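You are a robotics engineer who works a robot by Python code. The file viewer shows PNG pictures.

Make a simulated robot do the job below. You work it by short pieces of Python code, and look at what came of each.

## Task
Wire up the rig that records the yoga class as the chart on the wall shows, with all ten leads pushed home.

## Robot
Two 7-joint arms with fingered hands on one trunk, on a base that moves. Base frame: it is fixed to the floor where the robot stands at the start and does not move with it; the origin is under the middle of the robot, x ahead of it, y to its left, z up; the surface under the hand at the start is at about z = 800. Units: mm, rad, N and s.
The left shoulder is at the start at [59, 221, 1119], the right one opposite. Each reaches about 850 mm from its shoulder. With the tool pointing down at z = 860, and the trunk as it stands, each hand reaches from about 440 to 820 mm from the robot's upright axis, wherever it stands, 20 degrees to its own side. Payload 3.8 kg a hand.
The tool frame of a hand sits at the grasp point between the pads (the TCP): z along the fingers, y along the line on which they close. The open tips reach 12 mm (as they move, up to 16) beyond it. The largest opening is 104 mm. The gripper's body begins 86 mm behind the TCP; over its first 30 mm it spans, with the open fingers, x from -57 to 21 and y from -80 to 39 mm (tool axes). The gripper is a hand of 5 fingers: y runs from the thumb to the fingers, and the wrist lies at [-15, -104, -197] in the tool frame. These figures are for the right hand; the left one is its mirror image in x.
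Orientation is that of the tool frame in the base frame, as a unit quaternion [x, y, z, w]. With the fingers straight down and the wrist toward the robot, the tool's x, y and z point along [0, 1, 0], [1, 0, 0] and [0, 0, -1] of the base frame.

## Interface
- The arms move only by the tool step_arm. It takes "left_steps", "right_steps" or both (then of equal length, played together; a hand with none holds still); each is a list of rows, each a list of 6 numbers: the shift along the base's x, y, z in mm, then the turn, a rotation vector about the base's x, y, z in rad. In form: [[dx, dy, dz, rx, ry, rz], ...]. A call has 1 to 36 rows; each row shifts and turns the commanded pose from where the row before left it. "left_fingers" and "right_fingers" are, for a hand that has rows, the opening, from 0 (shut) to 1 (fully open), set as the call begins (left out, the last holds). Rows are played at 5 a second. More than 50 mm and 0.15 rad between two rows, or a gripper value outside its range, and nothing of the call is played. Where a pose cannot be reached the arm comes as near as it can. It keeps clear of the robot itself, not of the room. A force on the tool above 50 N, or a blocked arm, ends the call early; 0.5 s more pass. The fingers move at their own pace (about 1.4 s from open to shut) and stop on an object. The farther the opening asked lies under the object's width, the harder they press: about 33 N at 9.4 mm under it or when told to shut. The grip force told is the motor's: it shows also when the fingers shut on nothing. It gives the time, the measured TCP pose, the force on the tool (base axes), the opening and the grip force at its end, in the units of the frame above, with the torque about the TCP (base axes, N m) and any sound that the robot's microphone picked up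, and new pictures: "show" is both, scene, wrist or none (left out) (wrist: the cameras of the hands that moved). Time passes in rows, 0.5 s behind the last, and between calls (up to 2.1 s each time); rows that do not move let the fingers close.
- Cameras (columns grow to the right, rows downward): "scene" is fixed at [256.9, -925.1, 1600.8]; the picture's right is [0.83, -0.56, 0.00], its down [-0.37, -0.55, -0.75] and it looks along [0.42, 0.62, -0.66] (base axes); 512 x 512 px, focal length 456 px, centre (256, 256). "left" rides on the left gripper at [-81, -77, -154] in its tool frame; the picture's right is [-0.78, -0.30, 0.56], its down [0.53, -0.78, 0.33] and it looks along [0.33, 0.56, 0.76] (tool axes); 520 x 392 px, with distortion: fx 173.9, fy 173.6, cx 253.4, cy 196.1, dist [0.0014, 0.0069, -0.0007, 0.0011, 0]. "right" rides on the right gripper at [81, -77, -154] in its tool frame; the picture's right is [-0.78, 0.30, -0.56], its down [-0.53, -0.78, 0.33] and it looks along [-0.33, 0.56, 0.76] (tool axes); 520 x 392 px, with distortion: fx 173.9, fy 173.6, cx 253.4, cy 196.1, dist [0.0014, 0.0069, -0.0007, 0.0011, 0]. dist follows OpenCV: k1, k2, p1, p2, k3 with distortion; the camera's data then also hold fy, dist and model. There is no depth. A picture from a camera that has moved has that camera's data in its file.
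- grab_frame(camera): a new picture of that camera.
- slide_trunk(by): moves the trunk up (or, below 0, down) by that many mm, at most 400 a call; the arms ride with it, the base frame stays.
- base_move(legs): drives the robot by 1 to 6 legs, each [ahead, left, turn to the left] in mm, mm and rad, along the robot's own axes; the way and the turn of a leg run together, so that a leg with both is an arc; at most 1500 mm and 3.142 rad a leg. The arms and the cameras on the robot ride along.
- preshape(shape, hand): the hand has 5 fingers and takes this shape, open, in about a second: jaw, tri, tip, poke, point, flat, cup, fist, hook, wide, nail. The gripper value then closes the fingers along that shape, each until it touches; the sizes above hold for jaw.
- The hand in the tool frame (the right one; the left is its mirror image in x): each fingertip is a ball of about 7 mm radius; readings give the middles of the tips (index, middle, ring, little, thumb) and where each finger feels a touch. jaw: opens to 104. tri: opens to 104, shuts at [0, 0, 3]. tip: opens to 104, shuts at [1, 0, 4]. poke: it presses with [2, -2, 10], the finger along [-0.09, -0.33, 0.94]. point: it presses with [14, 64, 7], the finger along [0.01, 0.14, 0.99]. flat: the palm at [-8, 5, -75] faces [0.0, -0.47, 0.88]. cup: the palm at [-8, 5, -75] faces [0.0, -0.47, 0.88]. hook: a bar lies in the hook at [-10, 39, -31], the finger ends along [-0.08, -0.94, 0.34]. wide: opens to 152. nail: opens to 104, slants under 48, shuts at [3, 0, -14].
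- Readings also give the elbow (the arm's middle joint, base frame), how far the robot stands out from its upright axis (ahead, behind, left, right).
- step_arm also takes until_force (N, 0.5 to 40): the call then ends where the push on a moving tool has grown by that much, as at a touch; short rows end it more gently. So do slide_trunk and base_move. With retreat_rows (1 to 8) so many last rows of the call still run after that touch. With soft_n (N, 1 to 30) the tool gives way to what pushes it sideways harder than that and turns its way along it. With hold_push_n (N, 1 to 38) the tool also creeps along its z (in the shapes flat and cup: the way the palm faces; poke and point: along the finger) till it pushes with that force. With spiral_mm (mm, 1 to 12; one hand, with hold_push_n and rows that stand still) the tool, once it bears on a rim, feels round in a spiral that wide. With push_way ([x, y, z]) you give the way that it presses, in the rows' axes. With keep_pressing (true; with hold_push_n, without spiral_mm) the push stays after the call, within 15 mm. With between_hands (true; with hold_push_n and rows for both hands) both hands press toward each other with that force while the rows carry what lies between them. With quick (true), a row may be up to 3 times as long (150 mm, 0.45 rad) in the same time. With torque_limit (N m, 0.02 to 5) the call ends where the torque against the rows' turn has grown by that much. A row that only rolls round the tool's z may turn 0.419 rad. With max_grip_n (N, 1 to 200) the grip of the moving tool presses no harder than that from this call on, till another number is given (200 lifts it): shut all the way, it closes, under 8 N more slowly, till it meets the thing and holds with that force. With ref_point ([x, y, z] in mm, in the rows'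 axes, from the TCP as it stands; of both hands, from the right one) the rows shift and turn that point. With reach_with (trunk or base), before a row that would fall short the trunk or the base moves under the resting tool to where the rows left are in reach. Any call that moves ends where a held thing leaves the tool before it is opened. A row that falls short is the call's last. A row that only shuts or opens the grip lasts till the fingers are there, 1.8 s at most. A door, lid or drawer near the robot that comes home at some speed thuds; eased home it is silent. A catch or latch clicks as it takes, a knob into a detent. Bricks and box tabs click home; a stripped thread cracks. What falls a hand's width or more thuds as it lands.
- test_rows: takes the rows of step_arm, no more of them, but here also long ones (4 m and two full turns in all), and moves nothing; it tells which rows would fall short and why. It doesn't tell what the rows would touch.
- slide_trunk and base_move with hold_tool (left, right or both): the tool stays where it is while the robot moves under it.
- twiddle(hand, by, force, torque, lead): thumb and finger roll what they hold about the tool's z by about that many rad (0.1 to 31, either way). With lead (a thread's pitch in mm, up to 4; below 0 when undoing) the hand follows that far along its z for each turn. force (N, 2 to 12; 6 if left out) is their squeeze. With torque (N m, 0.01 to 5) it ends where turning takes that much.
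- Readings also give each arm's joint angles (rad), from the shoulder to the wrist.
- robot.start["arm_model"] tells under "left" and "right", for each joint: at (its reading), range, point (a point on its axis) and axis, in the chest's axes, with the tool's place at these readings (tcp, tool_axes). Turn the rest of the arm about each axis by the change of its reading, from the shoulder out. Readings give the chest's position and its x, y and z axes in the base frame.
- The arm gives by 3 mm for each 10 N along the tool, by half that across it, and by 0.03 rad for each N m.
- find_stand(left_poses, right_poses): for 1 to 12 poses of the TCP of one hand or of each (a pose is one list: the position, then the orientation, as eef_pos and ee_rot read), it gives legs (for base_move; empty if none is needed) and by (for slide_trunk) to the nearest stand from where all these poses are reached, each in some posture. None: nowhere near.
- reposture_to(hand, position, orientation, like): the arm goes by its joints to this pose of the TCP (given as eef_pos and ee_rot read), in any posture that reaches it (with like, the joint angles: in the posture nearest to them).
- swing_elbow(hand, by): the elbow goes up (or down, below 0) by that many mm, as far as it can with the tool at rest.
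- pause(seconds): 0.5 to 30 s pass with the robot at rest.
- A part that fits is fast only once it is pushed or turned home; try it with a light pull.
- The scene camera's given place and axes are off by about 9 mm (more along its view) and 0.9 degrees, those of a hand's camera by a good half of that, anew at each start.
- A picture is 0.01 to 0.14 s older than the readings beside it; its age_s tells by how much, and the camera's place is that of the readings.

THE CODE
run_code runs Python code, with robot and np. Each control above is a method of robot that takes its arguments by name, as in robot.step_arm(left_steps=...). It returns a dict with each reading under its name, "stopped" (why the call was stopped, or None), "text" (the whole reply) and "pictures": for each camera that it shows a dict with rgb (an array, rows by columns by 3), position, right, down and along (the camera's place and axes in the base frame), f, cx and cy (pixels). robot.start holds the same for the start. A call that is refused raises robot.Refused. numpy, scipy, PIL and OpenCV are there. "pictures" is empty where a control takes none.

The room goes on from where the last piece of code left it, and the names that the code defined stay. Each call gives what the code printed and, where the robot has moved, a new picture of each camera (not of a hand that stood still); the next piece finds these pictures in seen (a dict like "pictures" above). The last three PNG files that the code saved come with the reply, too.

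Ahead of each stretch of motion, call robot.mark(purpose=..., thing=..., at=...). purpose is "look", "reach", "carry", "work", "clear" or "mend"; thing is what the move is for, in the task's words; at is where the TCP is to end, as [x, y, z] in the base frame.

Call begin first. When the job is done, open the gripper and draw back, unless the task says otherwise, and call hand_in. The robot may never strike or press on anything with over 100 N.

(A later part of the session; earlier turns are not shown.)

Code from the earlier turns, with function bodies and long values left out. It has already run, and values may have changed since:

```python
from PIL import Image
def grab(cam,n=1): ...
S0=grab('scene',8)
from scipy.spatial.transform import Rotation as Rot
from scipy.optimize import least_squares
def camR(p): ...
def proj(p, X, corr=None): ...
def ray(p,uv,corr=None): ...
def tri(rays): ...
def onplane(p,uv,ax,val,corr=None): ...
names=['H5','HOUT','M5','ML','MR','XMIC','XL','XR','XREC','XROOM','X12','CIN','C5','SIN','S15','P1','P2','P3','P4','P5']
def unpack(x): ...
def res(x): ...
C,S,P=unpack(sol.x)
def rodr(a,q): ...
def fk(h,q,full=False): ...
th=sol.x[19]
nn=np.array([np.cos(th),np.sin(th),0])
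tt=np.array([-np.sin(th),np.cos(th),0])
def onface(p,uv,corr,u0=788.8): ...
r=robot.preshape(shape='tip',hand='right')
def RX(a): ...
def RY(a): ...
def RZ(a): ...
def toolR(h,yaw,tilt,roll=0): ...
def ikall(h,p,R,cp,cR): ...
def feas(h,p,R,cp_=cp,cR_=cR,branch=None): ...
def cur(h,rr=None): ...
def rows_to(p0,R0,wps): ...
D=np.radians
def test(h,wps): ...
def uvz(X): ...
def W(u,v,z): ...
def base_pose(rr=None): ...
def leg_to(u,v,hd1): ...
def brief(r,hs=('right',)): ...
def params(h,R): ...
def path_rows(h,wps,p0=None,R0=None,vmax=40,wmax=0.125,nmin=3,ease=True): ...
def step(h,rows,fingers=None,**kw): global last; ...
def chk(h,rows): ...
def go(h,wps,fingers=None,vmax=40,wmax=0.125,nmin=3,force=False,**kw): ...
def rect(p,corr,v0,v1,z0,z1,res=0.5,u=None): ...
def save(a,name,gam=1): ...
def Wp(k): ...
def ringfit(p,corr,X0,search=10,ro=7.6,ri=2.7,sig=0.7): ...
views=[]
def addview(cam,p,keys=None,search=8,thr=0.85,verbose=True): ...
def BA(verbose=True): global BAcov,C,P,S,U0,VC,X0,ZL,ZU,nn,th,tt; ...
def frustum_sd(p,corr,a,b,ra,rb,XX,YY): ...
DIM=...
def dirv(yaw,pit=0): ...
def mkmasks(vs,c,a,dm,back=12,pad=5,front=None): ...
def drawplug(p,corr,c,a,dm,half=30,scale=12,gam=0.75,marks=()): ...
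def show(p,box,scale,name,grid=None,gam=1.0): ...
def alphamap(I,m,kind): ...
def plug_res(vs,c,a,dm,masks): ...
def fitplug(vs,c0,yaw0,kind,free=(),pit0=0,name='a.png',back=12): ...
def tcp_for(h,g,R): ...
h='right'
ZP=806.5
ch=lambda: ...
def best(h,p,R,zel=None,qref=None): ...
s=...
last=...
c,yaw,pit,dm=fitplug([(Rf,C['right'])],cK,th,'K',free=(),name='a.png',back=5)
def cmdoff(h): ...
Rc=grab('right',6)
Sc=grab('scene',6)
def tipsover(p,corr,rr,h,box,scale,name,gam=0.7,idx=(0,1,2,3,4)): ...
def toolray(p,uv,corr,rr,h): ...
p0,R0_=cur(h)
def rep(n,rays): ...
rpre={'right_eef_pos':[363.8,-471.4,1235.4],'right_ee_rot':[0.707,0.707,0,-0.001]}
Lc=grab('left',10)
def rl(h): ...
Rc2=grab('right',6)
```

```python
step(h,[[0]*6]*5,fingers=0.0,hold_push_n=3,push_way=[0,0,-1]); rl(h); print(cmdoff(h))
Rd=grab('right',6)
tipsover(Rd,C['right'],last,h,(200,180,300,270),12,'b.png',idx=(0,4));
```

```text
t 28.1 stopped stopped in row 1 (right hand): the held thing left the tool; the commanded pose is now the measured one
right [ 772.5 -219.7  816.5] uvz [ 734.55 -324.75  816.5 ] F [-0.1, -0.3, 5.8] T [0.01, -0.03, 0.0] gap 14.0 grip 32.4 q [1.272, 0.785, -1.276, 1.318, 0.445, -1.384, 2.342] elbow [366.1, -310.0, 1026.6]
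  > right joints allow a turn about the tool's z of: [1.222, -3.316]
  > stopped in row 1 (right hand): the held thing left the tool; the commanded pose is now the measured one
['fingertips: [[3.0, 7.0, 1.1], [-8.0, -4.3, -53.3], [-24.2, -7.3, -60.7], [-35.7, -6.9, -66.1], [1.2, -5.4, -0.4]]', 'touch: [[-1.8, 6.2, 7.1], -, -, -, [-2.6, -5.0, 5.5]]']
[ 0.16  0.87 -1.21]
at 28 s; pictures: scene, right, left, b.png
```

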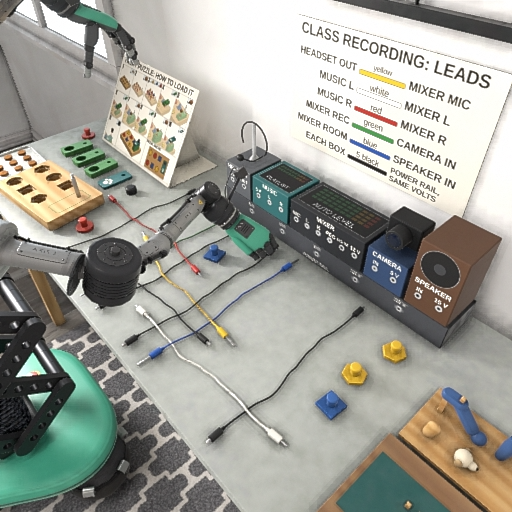

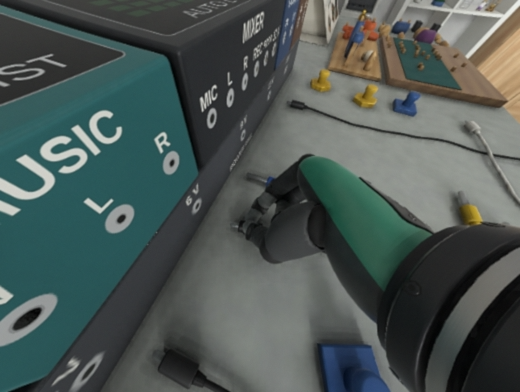

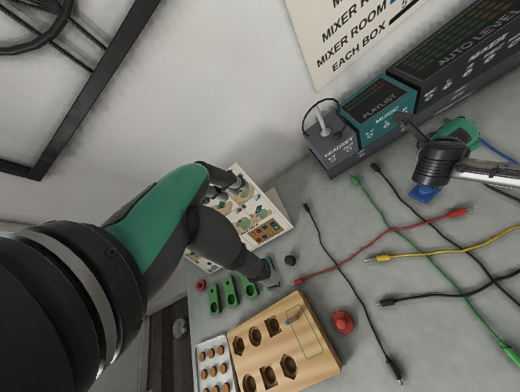

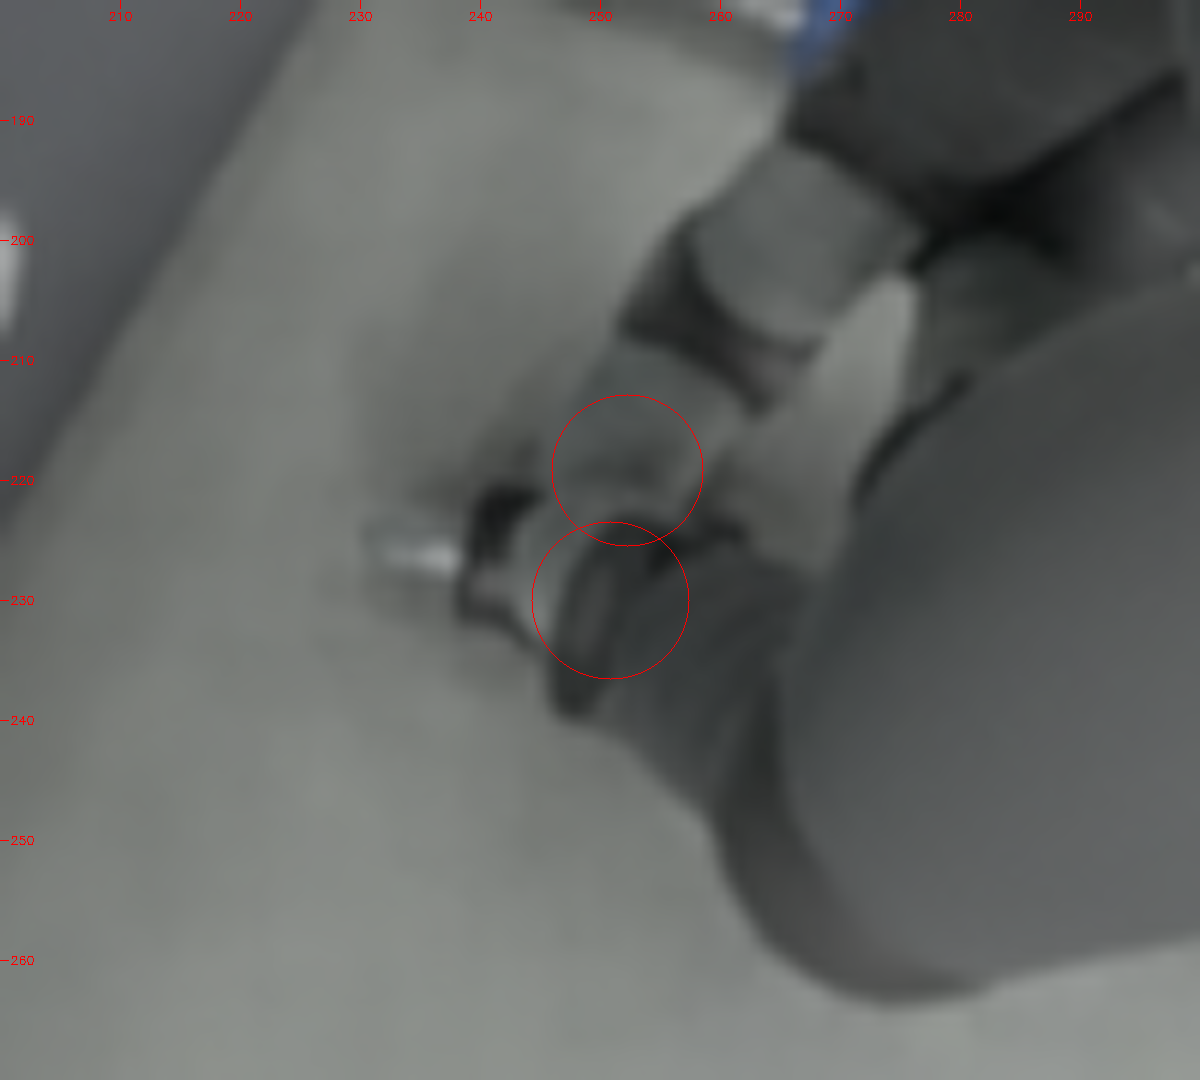

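```python
robot.mark(purpose='mend',thing='black lead',at=[768.,-220.,842.])
step(h,[[0,0,2,0,0,0]]+[list(-nn*2+[0,0,8])+[0,0,0]]*3,fingers=0.3)
last=robot.preshape(shape='nail',hand=h); brief(last); rl(h)
Rn=grab('right',6); Sn=grab('scene',4)
tipsover(Rn,C['right'],last,h,(190,150,330,310),8,'b.png'); tipsover(Sn,C['scene'],last,h,(215,190,305,275),12,'a.png');
```

```text
t 29.6 stopped None
right [ 767.5 -218.5  841.8] uvz [ 729.77 -322.86  841.8 ] F [-0.2, 0.2, 1.2] T [0.0, 0.04, 0.0] gap 32.3 grip 0.0 q [1.29, 0.824, -1.251, 1.391, 0.464, -1.44, 2.321] elbow [360.8, -319.6, 1031.1]
  > right joints allow a turn about the tool's z of: [1.571, -3.491]
t 30.5 stopped None
right [ 767.5 -218.3  841.7] uvz [ 729.79 -322.67  841.7 ] F [0.3, -0.2, 0.9] T [0.02, 0.0, 0.01] gap 97.0 grip 0.1 q [1.29, 0.822, -1.251, 1.391, 0.464, -1.438, 2.321] elbow [360.8, -319.6, 1031.1]
['fingertips: [[0.4, 57.7, 3.4], [-8.6, -4.2, -47.1], [-23.9, -8.5, -55.1], [-36.0, -8.3, -62.0], [-0.4, -59.5, 2.5]]']
at 35 s; pictures: scene, right, b.png, a.png
```

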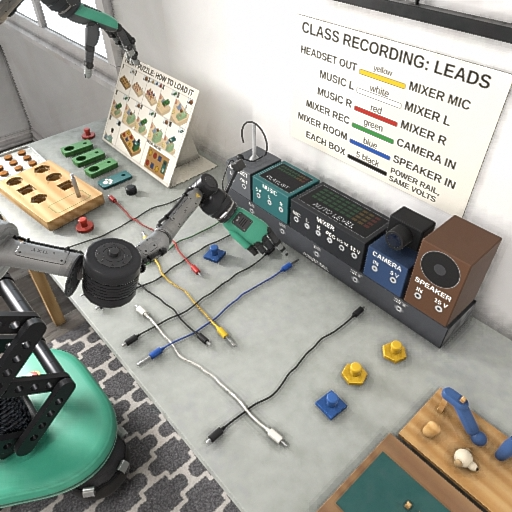

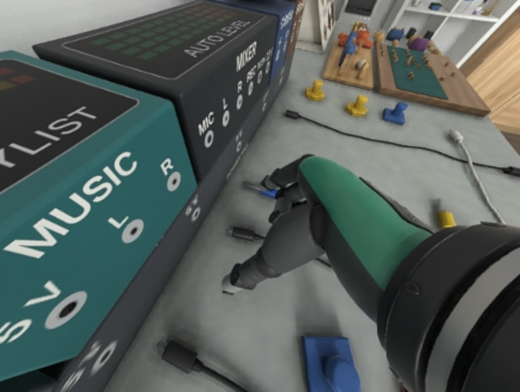

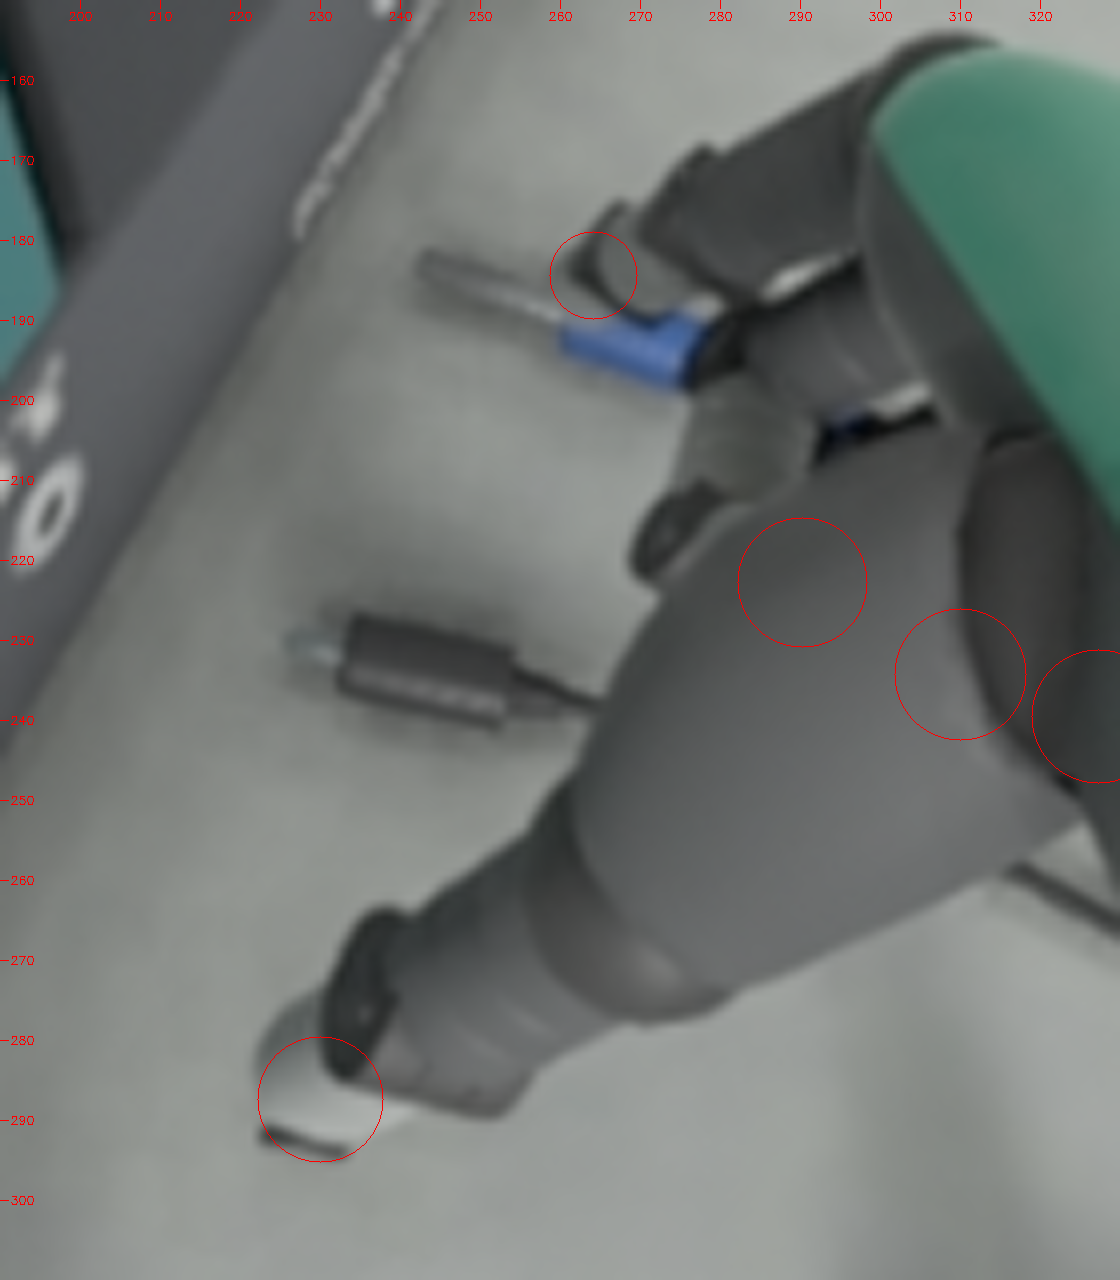

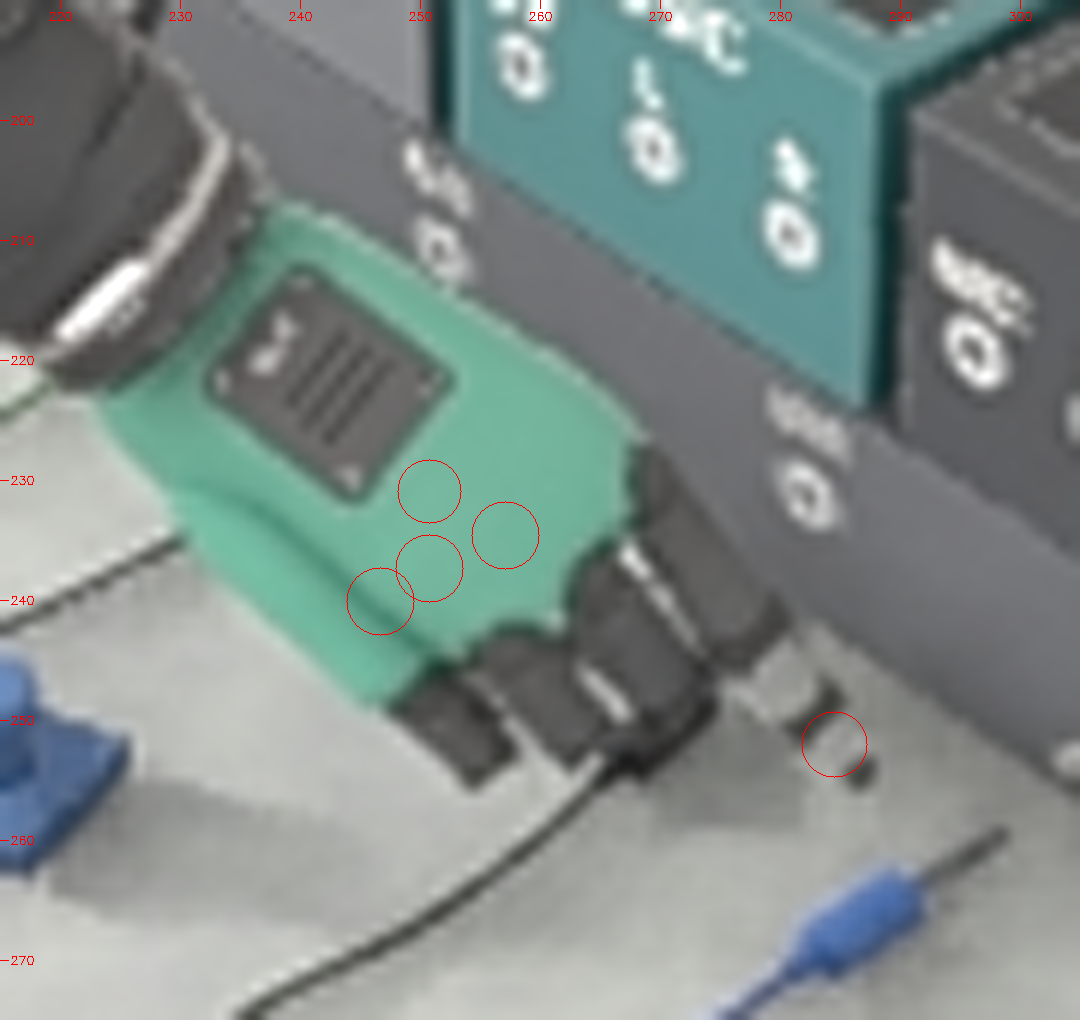

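```python
DIM['K'].update(L=25,D=13)
c,yaw,pit,dm=fitplug([(Rn,C['right'])],c,th,'K',free=(),name=None,back=8)
for n,uv in[('mid DIP',(274,217)),('mid PIP',(279,193))]:
    c_,d_=toolray(Rn,uv,C['right'],last,h); print(n,[(c_+d_*(x-c_[0])/d_[0]).round(1) for x in(-3,-10)])
p0,R0_=cur(h)
robot.mark(purpose='mend',thing='black lead',at=[float(v) for v in p0-[0,0,10]])
step(h,[[0,0,-1.5,0,0,0]]*6,fingers=0.235); rl(h)
Rn2=grab('right',6); Sn2=grab('scene',4)
tipsover(Rn2,C['right'],last,h,(210,165,320,275),11,'b.png'); tipsover(Sn2,C['scene'],last,h,(215,190,305,275),12,'a.png');
```

```text
plug K uvz [ 738.8  -324.37  806.5 ] yaw rel 8.5 pit 0.0 {'L': 25.0, 'D': 13.0, 'pl': 9.5, 'pd': 5.5} rms 0.83
mid DIP [array([ -3. ,   3. , -30.4]), array([-10. ,  10. , -19.9])]
mid PIP [array([ -3. ,  32.3, -28. ]), array([-10. ,  42. , -17.3])]
t 37.8 stopped None
right [ 767.4 -220.5  831.4] uvz [ 729.39 -324.83  831.4 ] F [-0.9, -0.3, 0.0] T [0.01, 0.02, 0.0] gap 28.0 grip 6.9 q [1.276, 0.815, -1.253, 1.375, 0.456, -1.422, 2.328] elbow [360.6, -318.2, 1028.9]
  > right joints allow a turn about the tool's z of: [1.571, -3.491]
['fingertips: [[3.3, 18.6, -13.8], [-8.6, -4.2, -47.1], [-23.9, -8.5, -55.1], [-36.0, -8.3, -62.0], [1.2, -23.1, -14.1]]']
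at 38 s; pictures: scene, right, b.png, a.png
```

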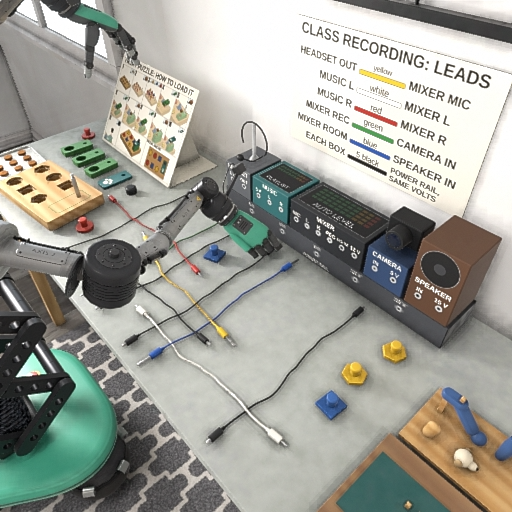

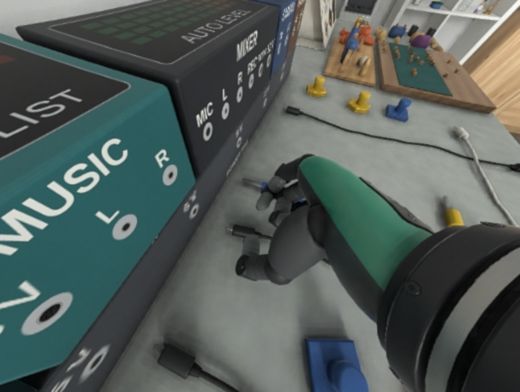

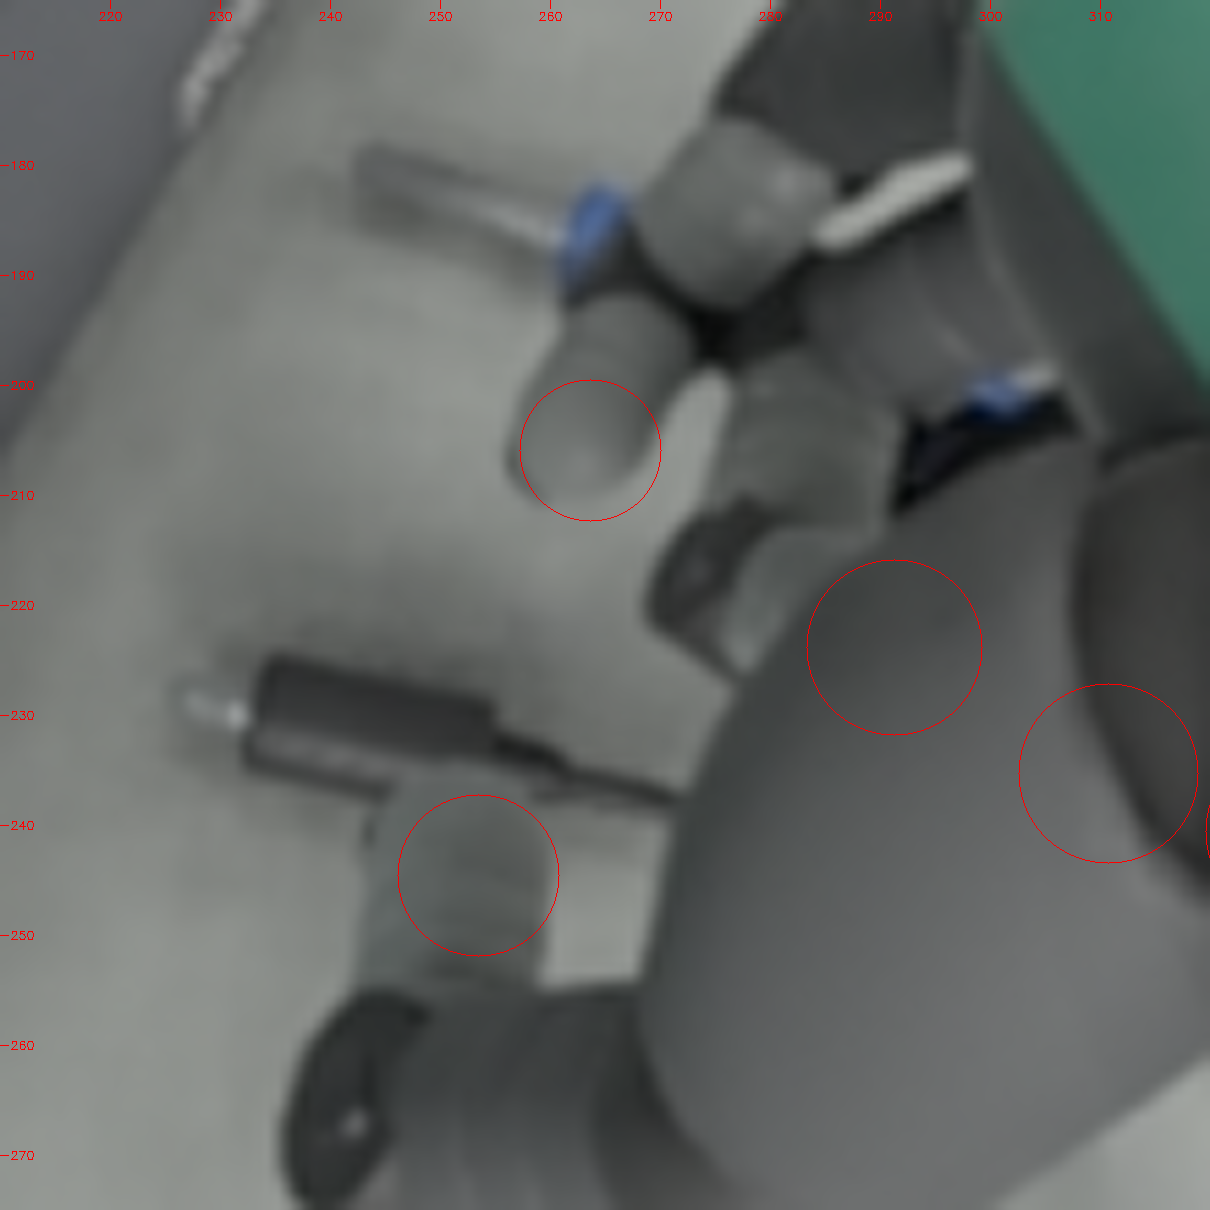

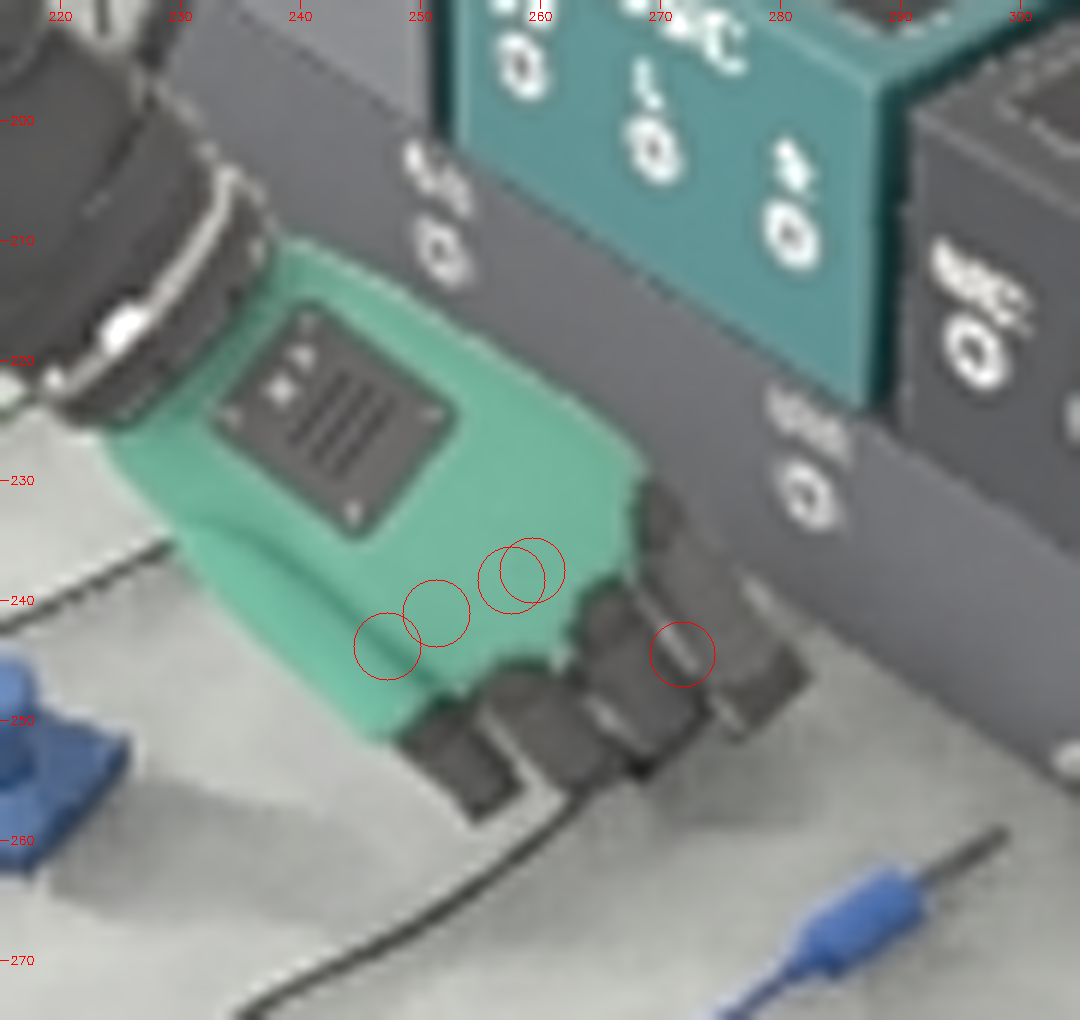

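```python
G={'right':np.array([2.3,-1.5,-14.]),'left':np.array([-2.3,-1.5,-14.])}
TILT=D(25)
a_=onplane(Rn2,(233.6,229.7),2,ZP,C['right']); b_=onplane(Rn2,(254.3,233.6),2,ZP,C['right']); print(uvz(a_),uvz(b_),np.degrees(np.arctan2(*(a_-b_)[[1,0]])-th))
c=(a_+b_)/2; yaw=np.arctan2(*(a_-b_)[[1,0]])
Rk=toolR(h,yaw,TILT)
g=c-dirv(yaw)*1.5; g[2]=815
pt=tcp_for(h,g,Rk)
robot.mark(purpose='reach',thing='black lead',at=[float(v) for v in pt-[0,0,6]])
go(h,[(pt,Rk)],vmax=12)
step(h,[[0]*6]*6,hold_push_n=3,push_way=[0,0,-1]); rl(h)
p0,R0_=cur(h); print('G',uvz(p0+R0_@G[h]))
Rc2=grab('right',6)
tipsover(Rc2,C['right'],last,h,(210,175,310,275),11,'b.png',idx=(0,4));
```

```text
[ 750.93 -322.76  806.5 ] [ 726.87 -327.43  806.5 ] 10.977785808690111
5 every row is in reach
t 39.3 stopped None
right [ 778.4 -218.8  802. ] uvz [ 740.52 -324.67  802.  ] F [-0.4, -0.1, -0.5] T [0.0, 0.0, -0.01] gap 24.8 grip 0.0 q [1.269, 0.777, -1.264, 1.251, 0.499, -1.292, 2.147] elbow [367.9, -309.2, 1025.3]
  > right joints allow a turn about the tool's z of: [1.047, -2.618]
t 40.8 stopped None
right [ 779.2 -219.6  793.5] uvz [ 741.2  -325.58  793.5 ] F [-0.3, 0.6, 0.3] T [0.0, 0.02, -0.01] gap 24.8 grip 0.1 q [1.257, 0.77, -1.265, 1.239, 0.49, -1.278, 2.155] elbow [367.8, -305.8, 1019.4]
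  > right joints allow a turn about the tool's z of: [1.047, -2.618]
['mean force: [-0.01, -0.03, -0.1]', 'fingertips: [[2.8, 19.9, -13.8], [-8.6, -4.2, -47.1], [-23.9, -8.5, -55.1], [-36.0, -8.3, -62.0], [3.0, -20.1, -14.9]]']
G [ 737.08 -324.93  807.14]
at 41 s; pictures: scene, right, b.png
```

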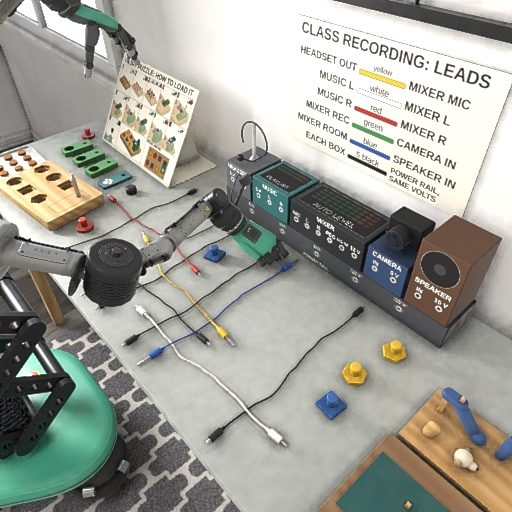

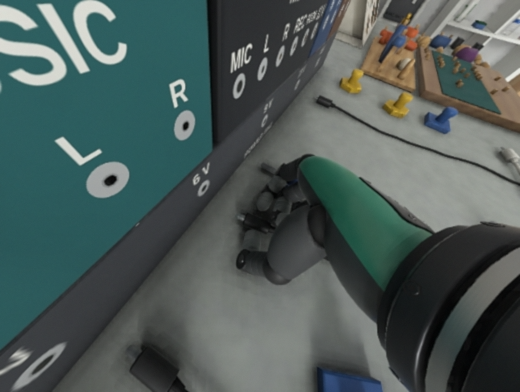

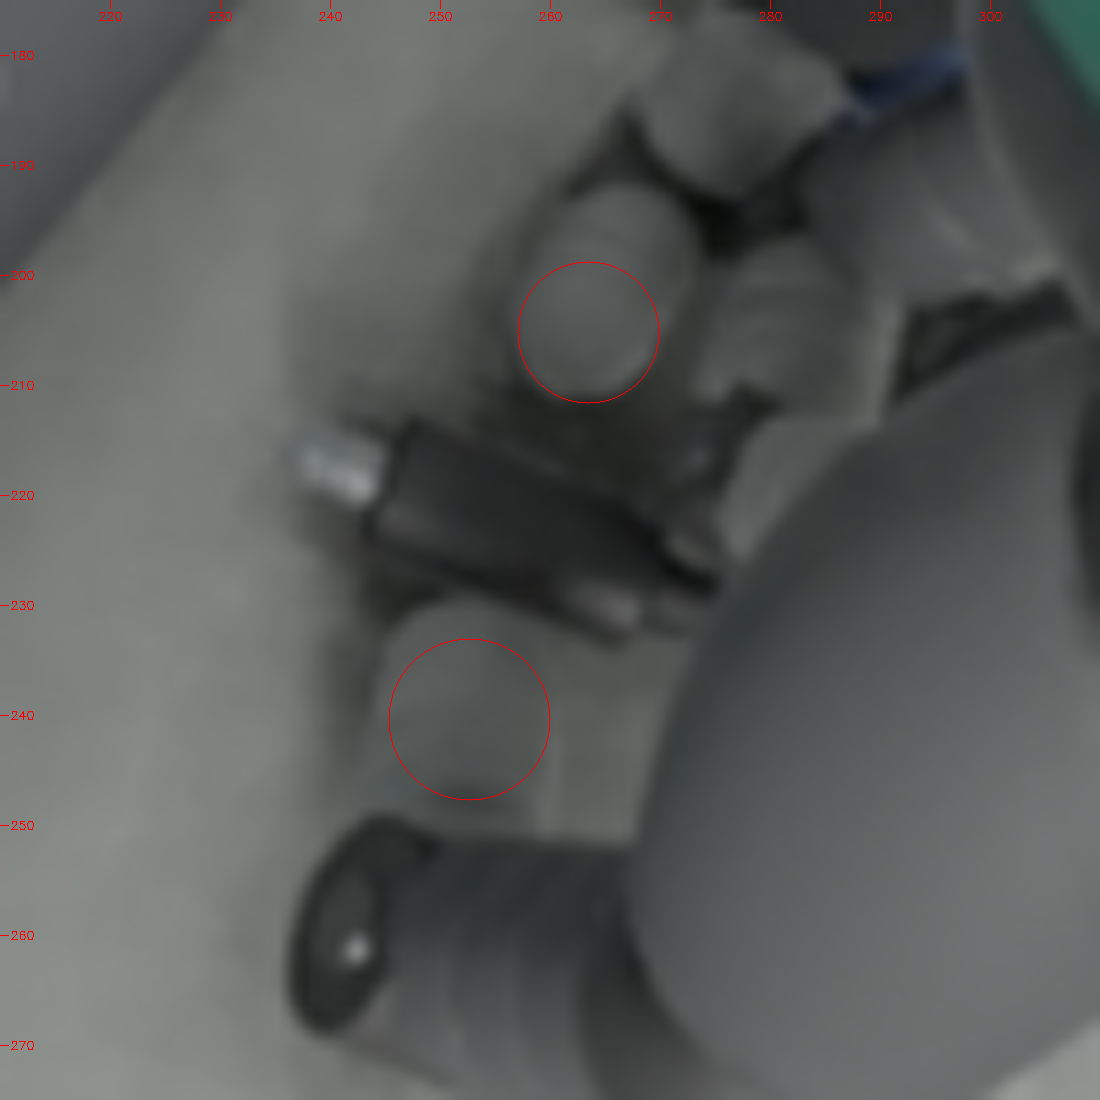

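```python
step(h,[[0]*6]*3,hold_push_n=3,push_way=[0,0,-1]); rl(h)
step(h,[[0]*6]*5,fingers=0.0,max_grip_n=5,hold_push_n=3,push_way=[0,0,-1]); rl(h)
p0,R0_=cur(h); print('G',uvz(p0+R0_@G[h]))
Rd=grab('right',6)
tipsover(Rd,C['right'],last,h,(210,175,310,275),11,'b.png',idx=(0,4));
```

```text
t 41.7 stopped None
right [ 779.5 -219.6  793.3] uvz [ 741.5  -325.62  793.3 ] F [0.2, -0.5, 4.4] T [0.03, 0.07, 0.02] gap 24.8 grip 0.1 q [1.255, 0.766, -1.264, 1.232, 0.489, -1.274, 2.154] elbow [367.8, -306.3, 1019.1]
  > right joints allow a turn about the tool's z of: [1.047, -2.618]
['mean force: [-0.1, -0.14, 2.41]', 'fingertips: [[1.6, 20.1, -13.6], [-8.6, -4.2, -47.1], [-23.9, -8.5, -55.1], [-36.0, -8.3, -62.0], [3.0, -20.1, -14.9]]', 'touch: [[-3.3, 22.4, -7.5], -, -, -, [-1.7, -22.1, -7.9]]']
t 43.3 stopped None
right [ 778.4 -220.4  793.4] uvz [ 740.3  -326.26  793.4 ] F [-0.5, 0.2, 2.4] T [-0.03, 0.01, -0.04] gap 8.3 grip 4.5 q [1.255, 0.768, -1.264, 1.236, 0.489, -1.276, 2.154] elbow [368.7, -305.7, 1016.6]
  > right joints allow a turn about the tool's z of: [1.047, -2.618]
['mean force: [-0.2, -0.09, 3.2]', 'fingertips: [[3.9, 10.0, -13.2], [-9.1, -3.4, -52.1], [-24.7, -7.3, -60.2], [-35.9, -7.8, -64.9], [3.2, -14.7, -14.9]]', 'touch: [[2.9, 6.6, -11.9], -, -, -, [1.9, -8.1, -13.6]]']
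G [ 736.16 -325.55  807.04]
at 43 s; pictures: scene, right, b.png
```

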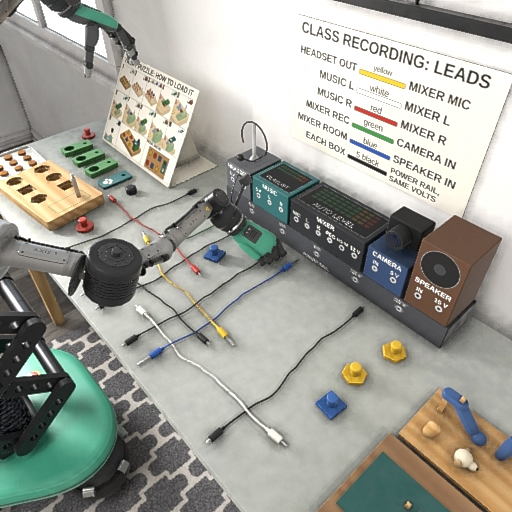

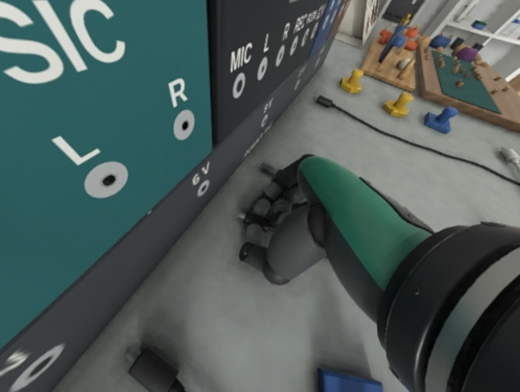

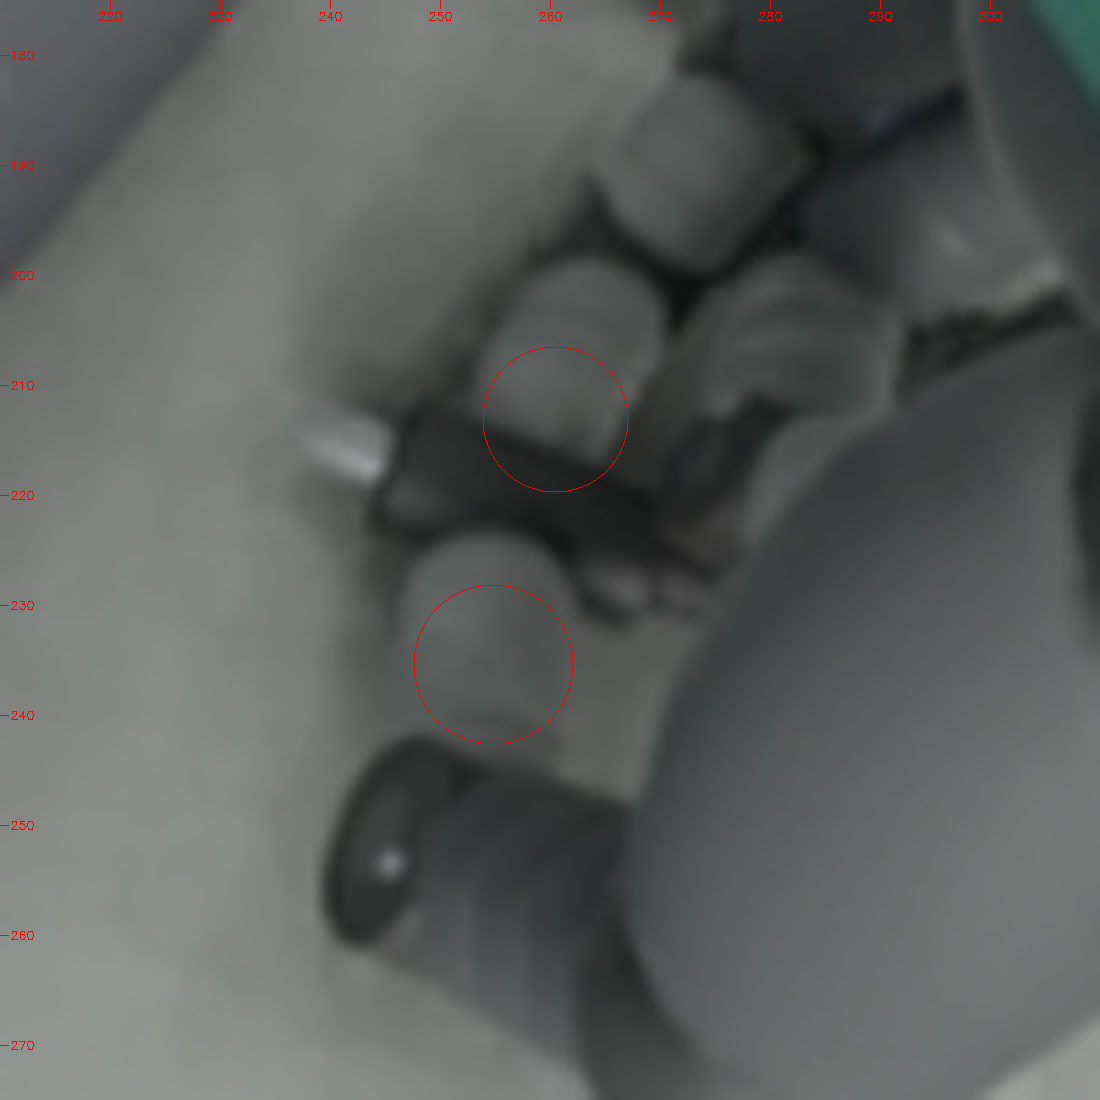

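```python
robot.mark(purpose='carry',thing='black lead',at=[float(v) for v in W(745,-436,822)])
step(h,[[0,0,5,0,0,0]]+[[0,0,8,0,0,0]]*2); rl(h)
Rd1=grab('right',4); l1=last
p0,R0_=cur(h)
step(h,[list(-tt*12+[0,0,5])+[0,0,0]]*4,max_grip_n=16); rl(h)
Rd2=grab('right',4)
Image.fromarray(np.hstack([tipsover(Rd1,C['right'],l1,h,(225,190,290,255),11,None,idx=(0,4)),tipsover(Rd2,C['right'],last,h,(225,190,290,255),11,None,idx=(0,4))])).save('a.png')
```

```text
t 44.4 stopped None
right [ 778.8 -220.5  814.1] uvz [ 740.68 -326.41  814.1 ] F [0.0, 0.1, 0.6] T [-0.01, 0.0, -0.01] gap 8.3 grip 3.1 q [1.276, 0.784, -1.244, 1.269, 0.503, -1.314, 2.129] elbow [367.4, -311.3, 1022.5]
  > right joints allow a turn about the tool's z of: [1.047, -2.618]
['fingertips: [[3.7, 10.3, -14.7], [-9.3, -2.8, -54.1], [-25.2, -5.4, -62.2], [-37.0, -7.7, -66.5], [3.2, -14.7, -14.9]]', 'touch: [[4.0, 5.8, -14.0], -, -, -, [2.1, -7.7, -14.6]]']
t 45.7 stopped None
right [ 787.1 -267.5  832.6] uvz [ 742.38 -374.11  832.6 ] F [-0.5, 0.3, 0.5] T [-0.01, -0.05, 0.02] gap 7.5 grip 6.6 q [1.285, 0.859, -1.199, 1.248, 0.546, -1.265, 2.03] elbow [357.7, -328.2, 1033.3]
  > right joints allow a turn about the tool's z of: [0.873, -1.396]
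['fingertips: [[3.7, 10.3, -14.7], [-9.0, -2.4, -58.2], [-25.8, -5.1, -65.1], [-37.4, -5.4, -70.7], [3.2, -14.7, -14.9]]', 'touch: [[3.3, 5.4, -13.8], -, -, -, [0.9, -7.5, -13.8]]']
at 46 s; pictures: scene, right, a.png
```

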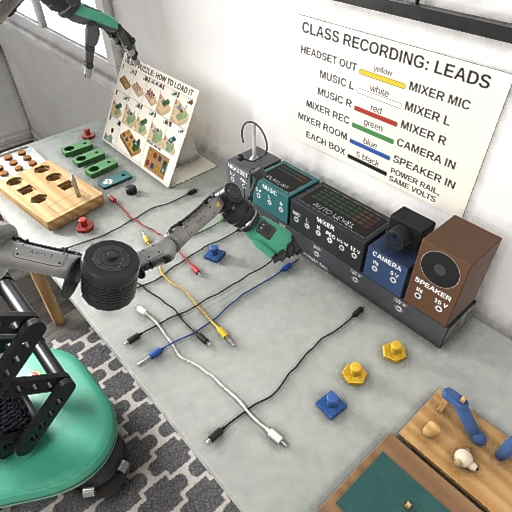

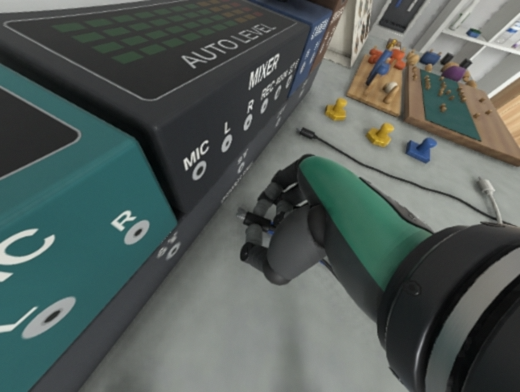

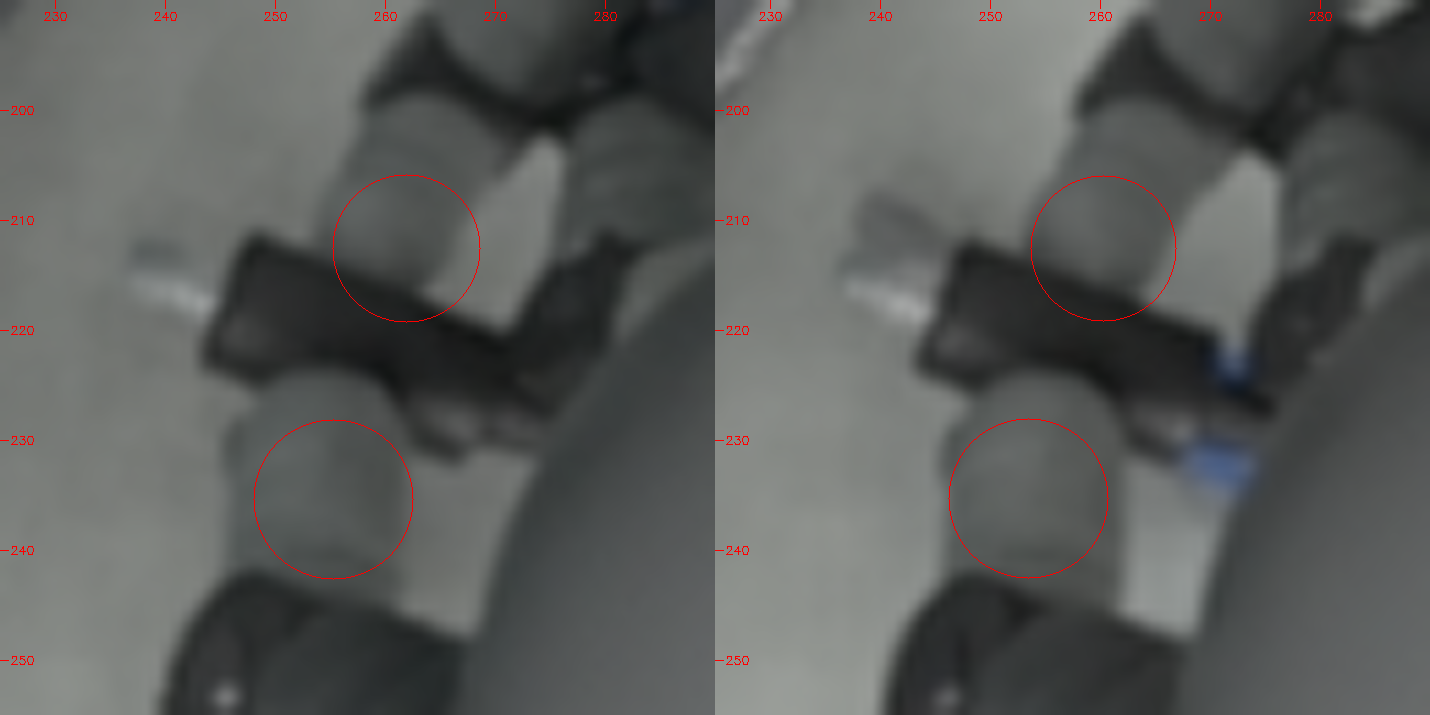

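```python
CAMP={'right':np.array([81.,-77,-154]),'left':np.array([-81.,-77,-154])}
CAMR={}
for hh in('left','right'):
    p=robot.start['pictures'][hh]; p0,R0_=cur(hh,robot.start); CAMR[hh]=R0_.T@camR(p); print(hh,R0_.T@(p['position']-p0),CAMR[hh].T)
for p,rr in[(Rd1,l1),(Rd2,last)]:
    p0,R0_=cur('right',rr); print(R0_.T@(p['position']-p0),Rot.from_matrix(CAMR['right'].T@R0_.T@camR(p)).as_rotvec()*1e3)
# several frames: is the camera's place the same?
for i in range(3): print(robot.grab_frame(camera='right')['pictures']['right']['position'])
cpp,cRR=ch(); p,R=fk('right',last['right_joint angles']); print(cpp+cRR@p,last['right_eef_pos'])
```

```text
left [ -81.9  -76.3 -153.8] [[-0.78 -0.3   0.56]
 [ 0.54 -0.78  0.33]
 [ 0.33  0.56  0.76]]
right [  81.02  -77.22 -153.88] [[-0.78  0.29 -0.56]
 [-0.53 -0.78  0.33]
 [-0.34  0.56  0.76]]
[  81.77  -76.8  -154.32] [ 1.61 -2.13 -1.93]
[  80.53  -76.58 -155.31] [ 2.28 -1.7  -3.07]
[ 768.5 -193.8 1007.8]
[ 768.5 -193.8 1007.8]
[ 768.5 -193.8 1007.8]
[ 786.35 -267.08  828.24] [787.1, -267.5, 832.6]
at 46 s; pictures: none, as the robot has not moved
```

```python
M_=np.array([[-0.777,0.297,-0.555],[-0.534,-0.777,0.333],[-0.333,0.556,0.762]]).T
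u_,s_,vt_=np.linalg.svd(M_); CAMR['right']=u_@vt_
Mx=np.diag([-1,1,1.]); CAMR['left']=Mx@CAMR['right']@np.diag([-1,1,1.])
def locate(h,p,keys=None,search=4,thr=0.88,add=True,verbose=True):
    """camera pose refined on the rings; returns corr, tool pos, tool R"""
    o={}
    for k in keys or [n for n in names if n not in plugged]:
        if np.linalg.norm(S[k]-p['position'])>380: continue
        try: f=ringfit(p,C[h],S[k],search)
        except Exception: f=None
        if f is not None and f[1]>thr and np.linalg.norm(f[2])<6: o[k]=f[0]
    e=np.zeros(6)
    if o:
        ks=list(o); XS=np.array([S[k] for k in ks]); UV=np.array([o[k] for k in ks])
        s_=least_squares(lambda e:np.r_[((proj(p,XS,C[h]+e)-UV)/0.2).ravel(),e/[.7,.7,.7,.0025,.0025,.0025]],e,x_scale=[1,1,1,.003,.003,.003],loss='soft_l1',f_scale=2); e=s_.x
        if verbose: print('locate',ks,'e',np.r_[e[:3],e[3:]*1e3].round(1),'res',np.abs(s_.fun[:-6]*.2).max().round(2))
        if add and len(o)>=4: views.append(dict(cam=h,p=p,o=o,e=e))
    elif verbose: print('locate: no rings')
    corr=C[h]+e; Rc_=camR(p); cpos=p['position']+Rc_@corr[:3]; Rt=Rc_@Rot.from_rotvec(corr[3:]).as_matrix()
    Rtool=Rt@Rot.from_rotvec(C[h][3:]).as_matrix().T@CAMR[h].T
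    ptool=cpos-Rtool@(CAMP[h]+CAMR[h]@C[h][:3])
    return corr,ptool,Rtool
plugged=[]
def handpic(h,p,tilt):
    """the picture, with the camera given in a level hand frame: origin TCP, x = pin way, z up"""
    Rl=toolR(h,0,tilt); q=dict(p); q['position']=Rl@CAMP[h]; M=Rl@CAMR[h]; q['right'],q['down'],q['along']=M.T; return q,Rl
def inhand(h,p,kind,tilt,zc,c0=None,free=(),name='a.png',yaw0=0,pit0=0):
    q,Rl=handpic(h,p,tilt); dm=dict(DIM[kind]); corr=C[h]
    c=Rl@G[h]+[1.5,0,0] if c0 is None else np.array(c0,float); c[2]=zc; yaw=yaw0; pit=pit0
    tp=np.array(last[h+'_fingertips']) 
    for it in range(3):
        (XX,YY,m,I),=mkmasks([(q,corr)],c,dirv(yaw,pit),dm,back=-1,pad=6 if it==0 else 4,front=4)
        A=alphamap(I,m,kind)
        t0=Rl@(tp[4]+[0,2,0]); t1=Rl@(tp[4]+[0,-22,-4])
        m=m&(frustum_sd(q,corr,t0+(t0-t1)*0.37,t1,10,10,XX,YY)>0.3)
        f=lambda x:np.r_[plug_res([(q,corr)],c+[x[0]-10,x[1]-10,0],dirv(yaw+(x[2]-10)/20,pit),dm,[(XX,YY,m,A)])]
        s_=least_squares(f,np.full(3,10.),diff_step=0.01,loss='soft_l1',max_nfev=30); c=c+[s_.x[0]-10,s_.x[1]-10,0]; yaw+=(s_.x[2]-10)/20
    print('in hand (level frame)',c,'rel G',c-Rl@G[h],'yaw',round(np.degrees(yaw),1),'rms',np.sqrt(np.mean(s_.fun**2)).round(2))
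    if name: Image.fromarray(drawplug(q,corr,c,dirv(yaw,pit),dm,32,12)).save(name)
    return Rl.T@c,Rl.T@dirv(yaw,pit)
for p in (Rc2,Rd):
    corr,pt_,Rt_=locate('right',p); print(uvz(pt_),'plug height over TCP',ZP-pt_[2], np.degrees(Rot.from_matrix(Rt_@Rk.T).as_rotvec()))
zc=ZP-pt_[2]
for p in (Rd,Rd1,Rd2): ct,at=inhand('right',p,'K',TILT,zc)
corr,pt_,Rt_=locate('right',Rd2); print(uvz(pt_),uvz(cur('right')[0]))
BA()
```

```text
locate ['ML', 'MR', 'XMIC', 'XL', 'XR', 'XREC', 'XROOM', 'P2', 'P3'] e [ 0.7 -0.7 -0.1 -0.2  1.7  1.7] res 0.13
[ 740.03 -326.59  795.21] plug height over TCP 11.286836070341678 [ 0.34 -0.14 -0.22]
locate ['ML', 'MR', 'XMIC', 'XL', 'XR', 'XREC', 'XROOM', 'X12', 'CIN', 'P2', 'P3', 'P4'] e [ 0.4 -0.5  0.1 -0.5  1.3  1.6] res 0.13
[ 740.15 -327.03  794.73] plug height over TCP 11.769079005310232 [ 0.31 -0.18 -0.23]
in hand (level frame) [-2.95 -2.27 11.77] rel G [ 0.89 -3.77 -1.89] yaw 16.3 rms 0.9
in hand (level frame) [-2.14 -0.26 11.77] rel G [ 1.7  -1.76 -1.89] yaw -2.3 rms 0.49
in hand (level frame) [-2.35  0.19 11.77] rel G [ 1.48 -1.31 -1.89] yaw -2.8 rms 0.54
locate ['ML', 'MR', 'XMIC', 'XL', 'XR', 'XREC', 'XROOM', 'X12', 'CIN', 'P2', 'P3', 'P4'] e [ 0.9 -0.6 -1.2 -1.3  1.2  0.2] res 0.09
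[ 740.42 -375.09  835.11] [ 742.38 -374.11  832.6 ]
cost 73.16665721920342 635
{'scene': array([  7.7,  11.1,   5.1, -12.4,  -5.7,   7.7]), 'left': array([ 2. ,  3. , -8.5,  7.1,  1.6,  1.4]), 'right': array([ 0.4,  3.6,  6.4, -3.6,  2.2,  3.4])}
U0,th,zu,zl,dl,zp [789.42   0.14 901.   835.31   0.04 806.8 ] 8.075624556215585 sd [1.25 0.   0.93 0.93 0.1  0.7  1.61]
sd cams [1.41 1.31 1.27 2.3  2.01 1.68 0.82 0.68 1.11 0.82 1.22 1.72]
{'H5': np.float64(-119.1), 'HOUT': np.float64(-166.8), 'M5': np.float64(-224.8), 'ML': np.float64(-266.8), 'MR': np.float64(-308.7), 'XMIC': np.float64(-362.7), 'XL': np.float64(-398.5), 'XR': np.float64(-434.6), 'XREC': np.float64(-470.4), 'XROOM': np.float64(-506.5), 'X12': np.float64(-542.4), 'CIN': np.float64(-598.4), 'C5': np.float64(-646.3), 'SIN': np.float64(-706.4), 'S15': np.float64(-754.2), 'P1': np.float64(-196.7), 'P2': np.float64(-316.6), 'P3': np.float64(-436.4), 'P4': np.float64(-556.5), 'P5': np.float64(-676.2)}
right [-0.46  0.53 -0.55 -0.6  -0.79 -0.09]
right [ 0.09 -0.19 -0.03  1.42  0.21  0.65]
right [ 0.43 -0.71  1.37 -0.35 -0.34 -0.23]
right [ 0.37 -0.31  0.02 -0.08  1.08  1.26]
right [ 0.05 -0.12  0.25 -0.33  0.77  1.11]
right [ 0.52 -0.29 -1.   -0.92  0.58 -0.05]
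at 46 s; pictures: a.png
```

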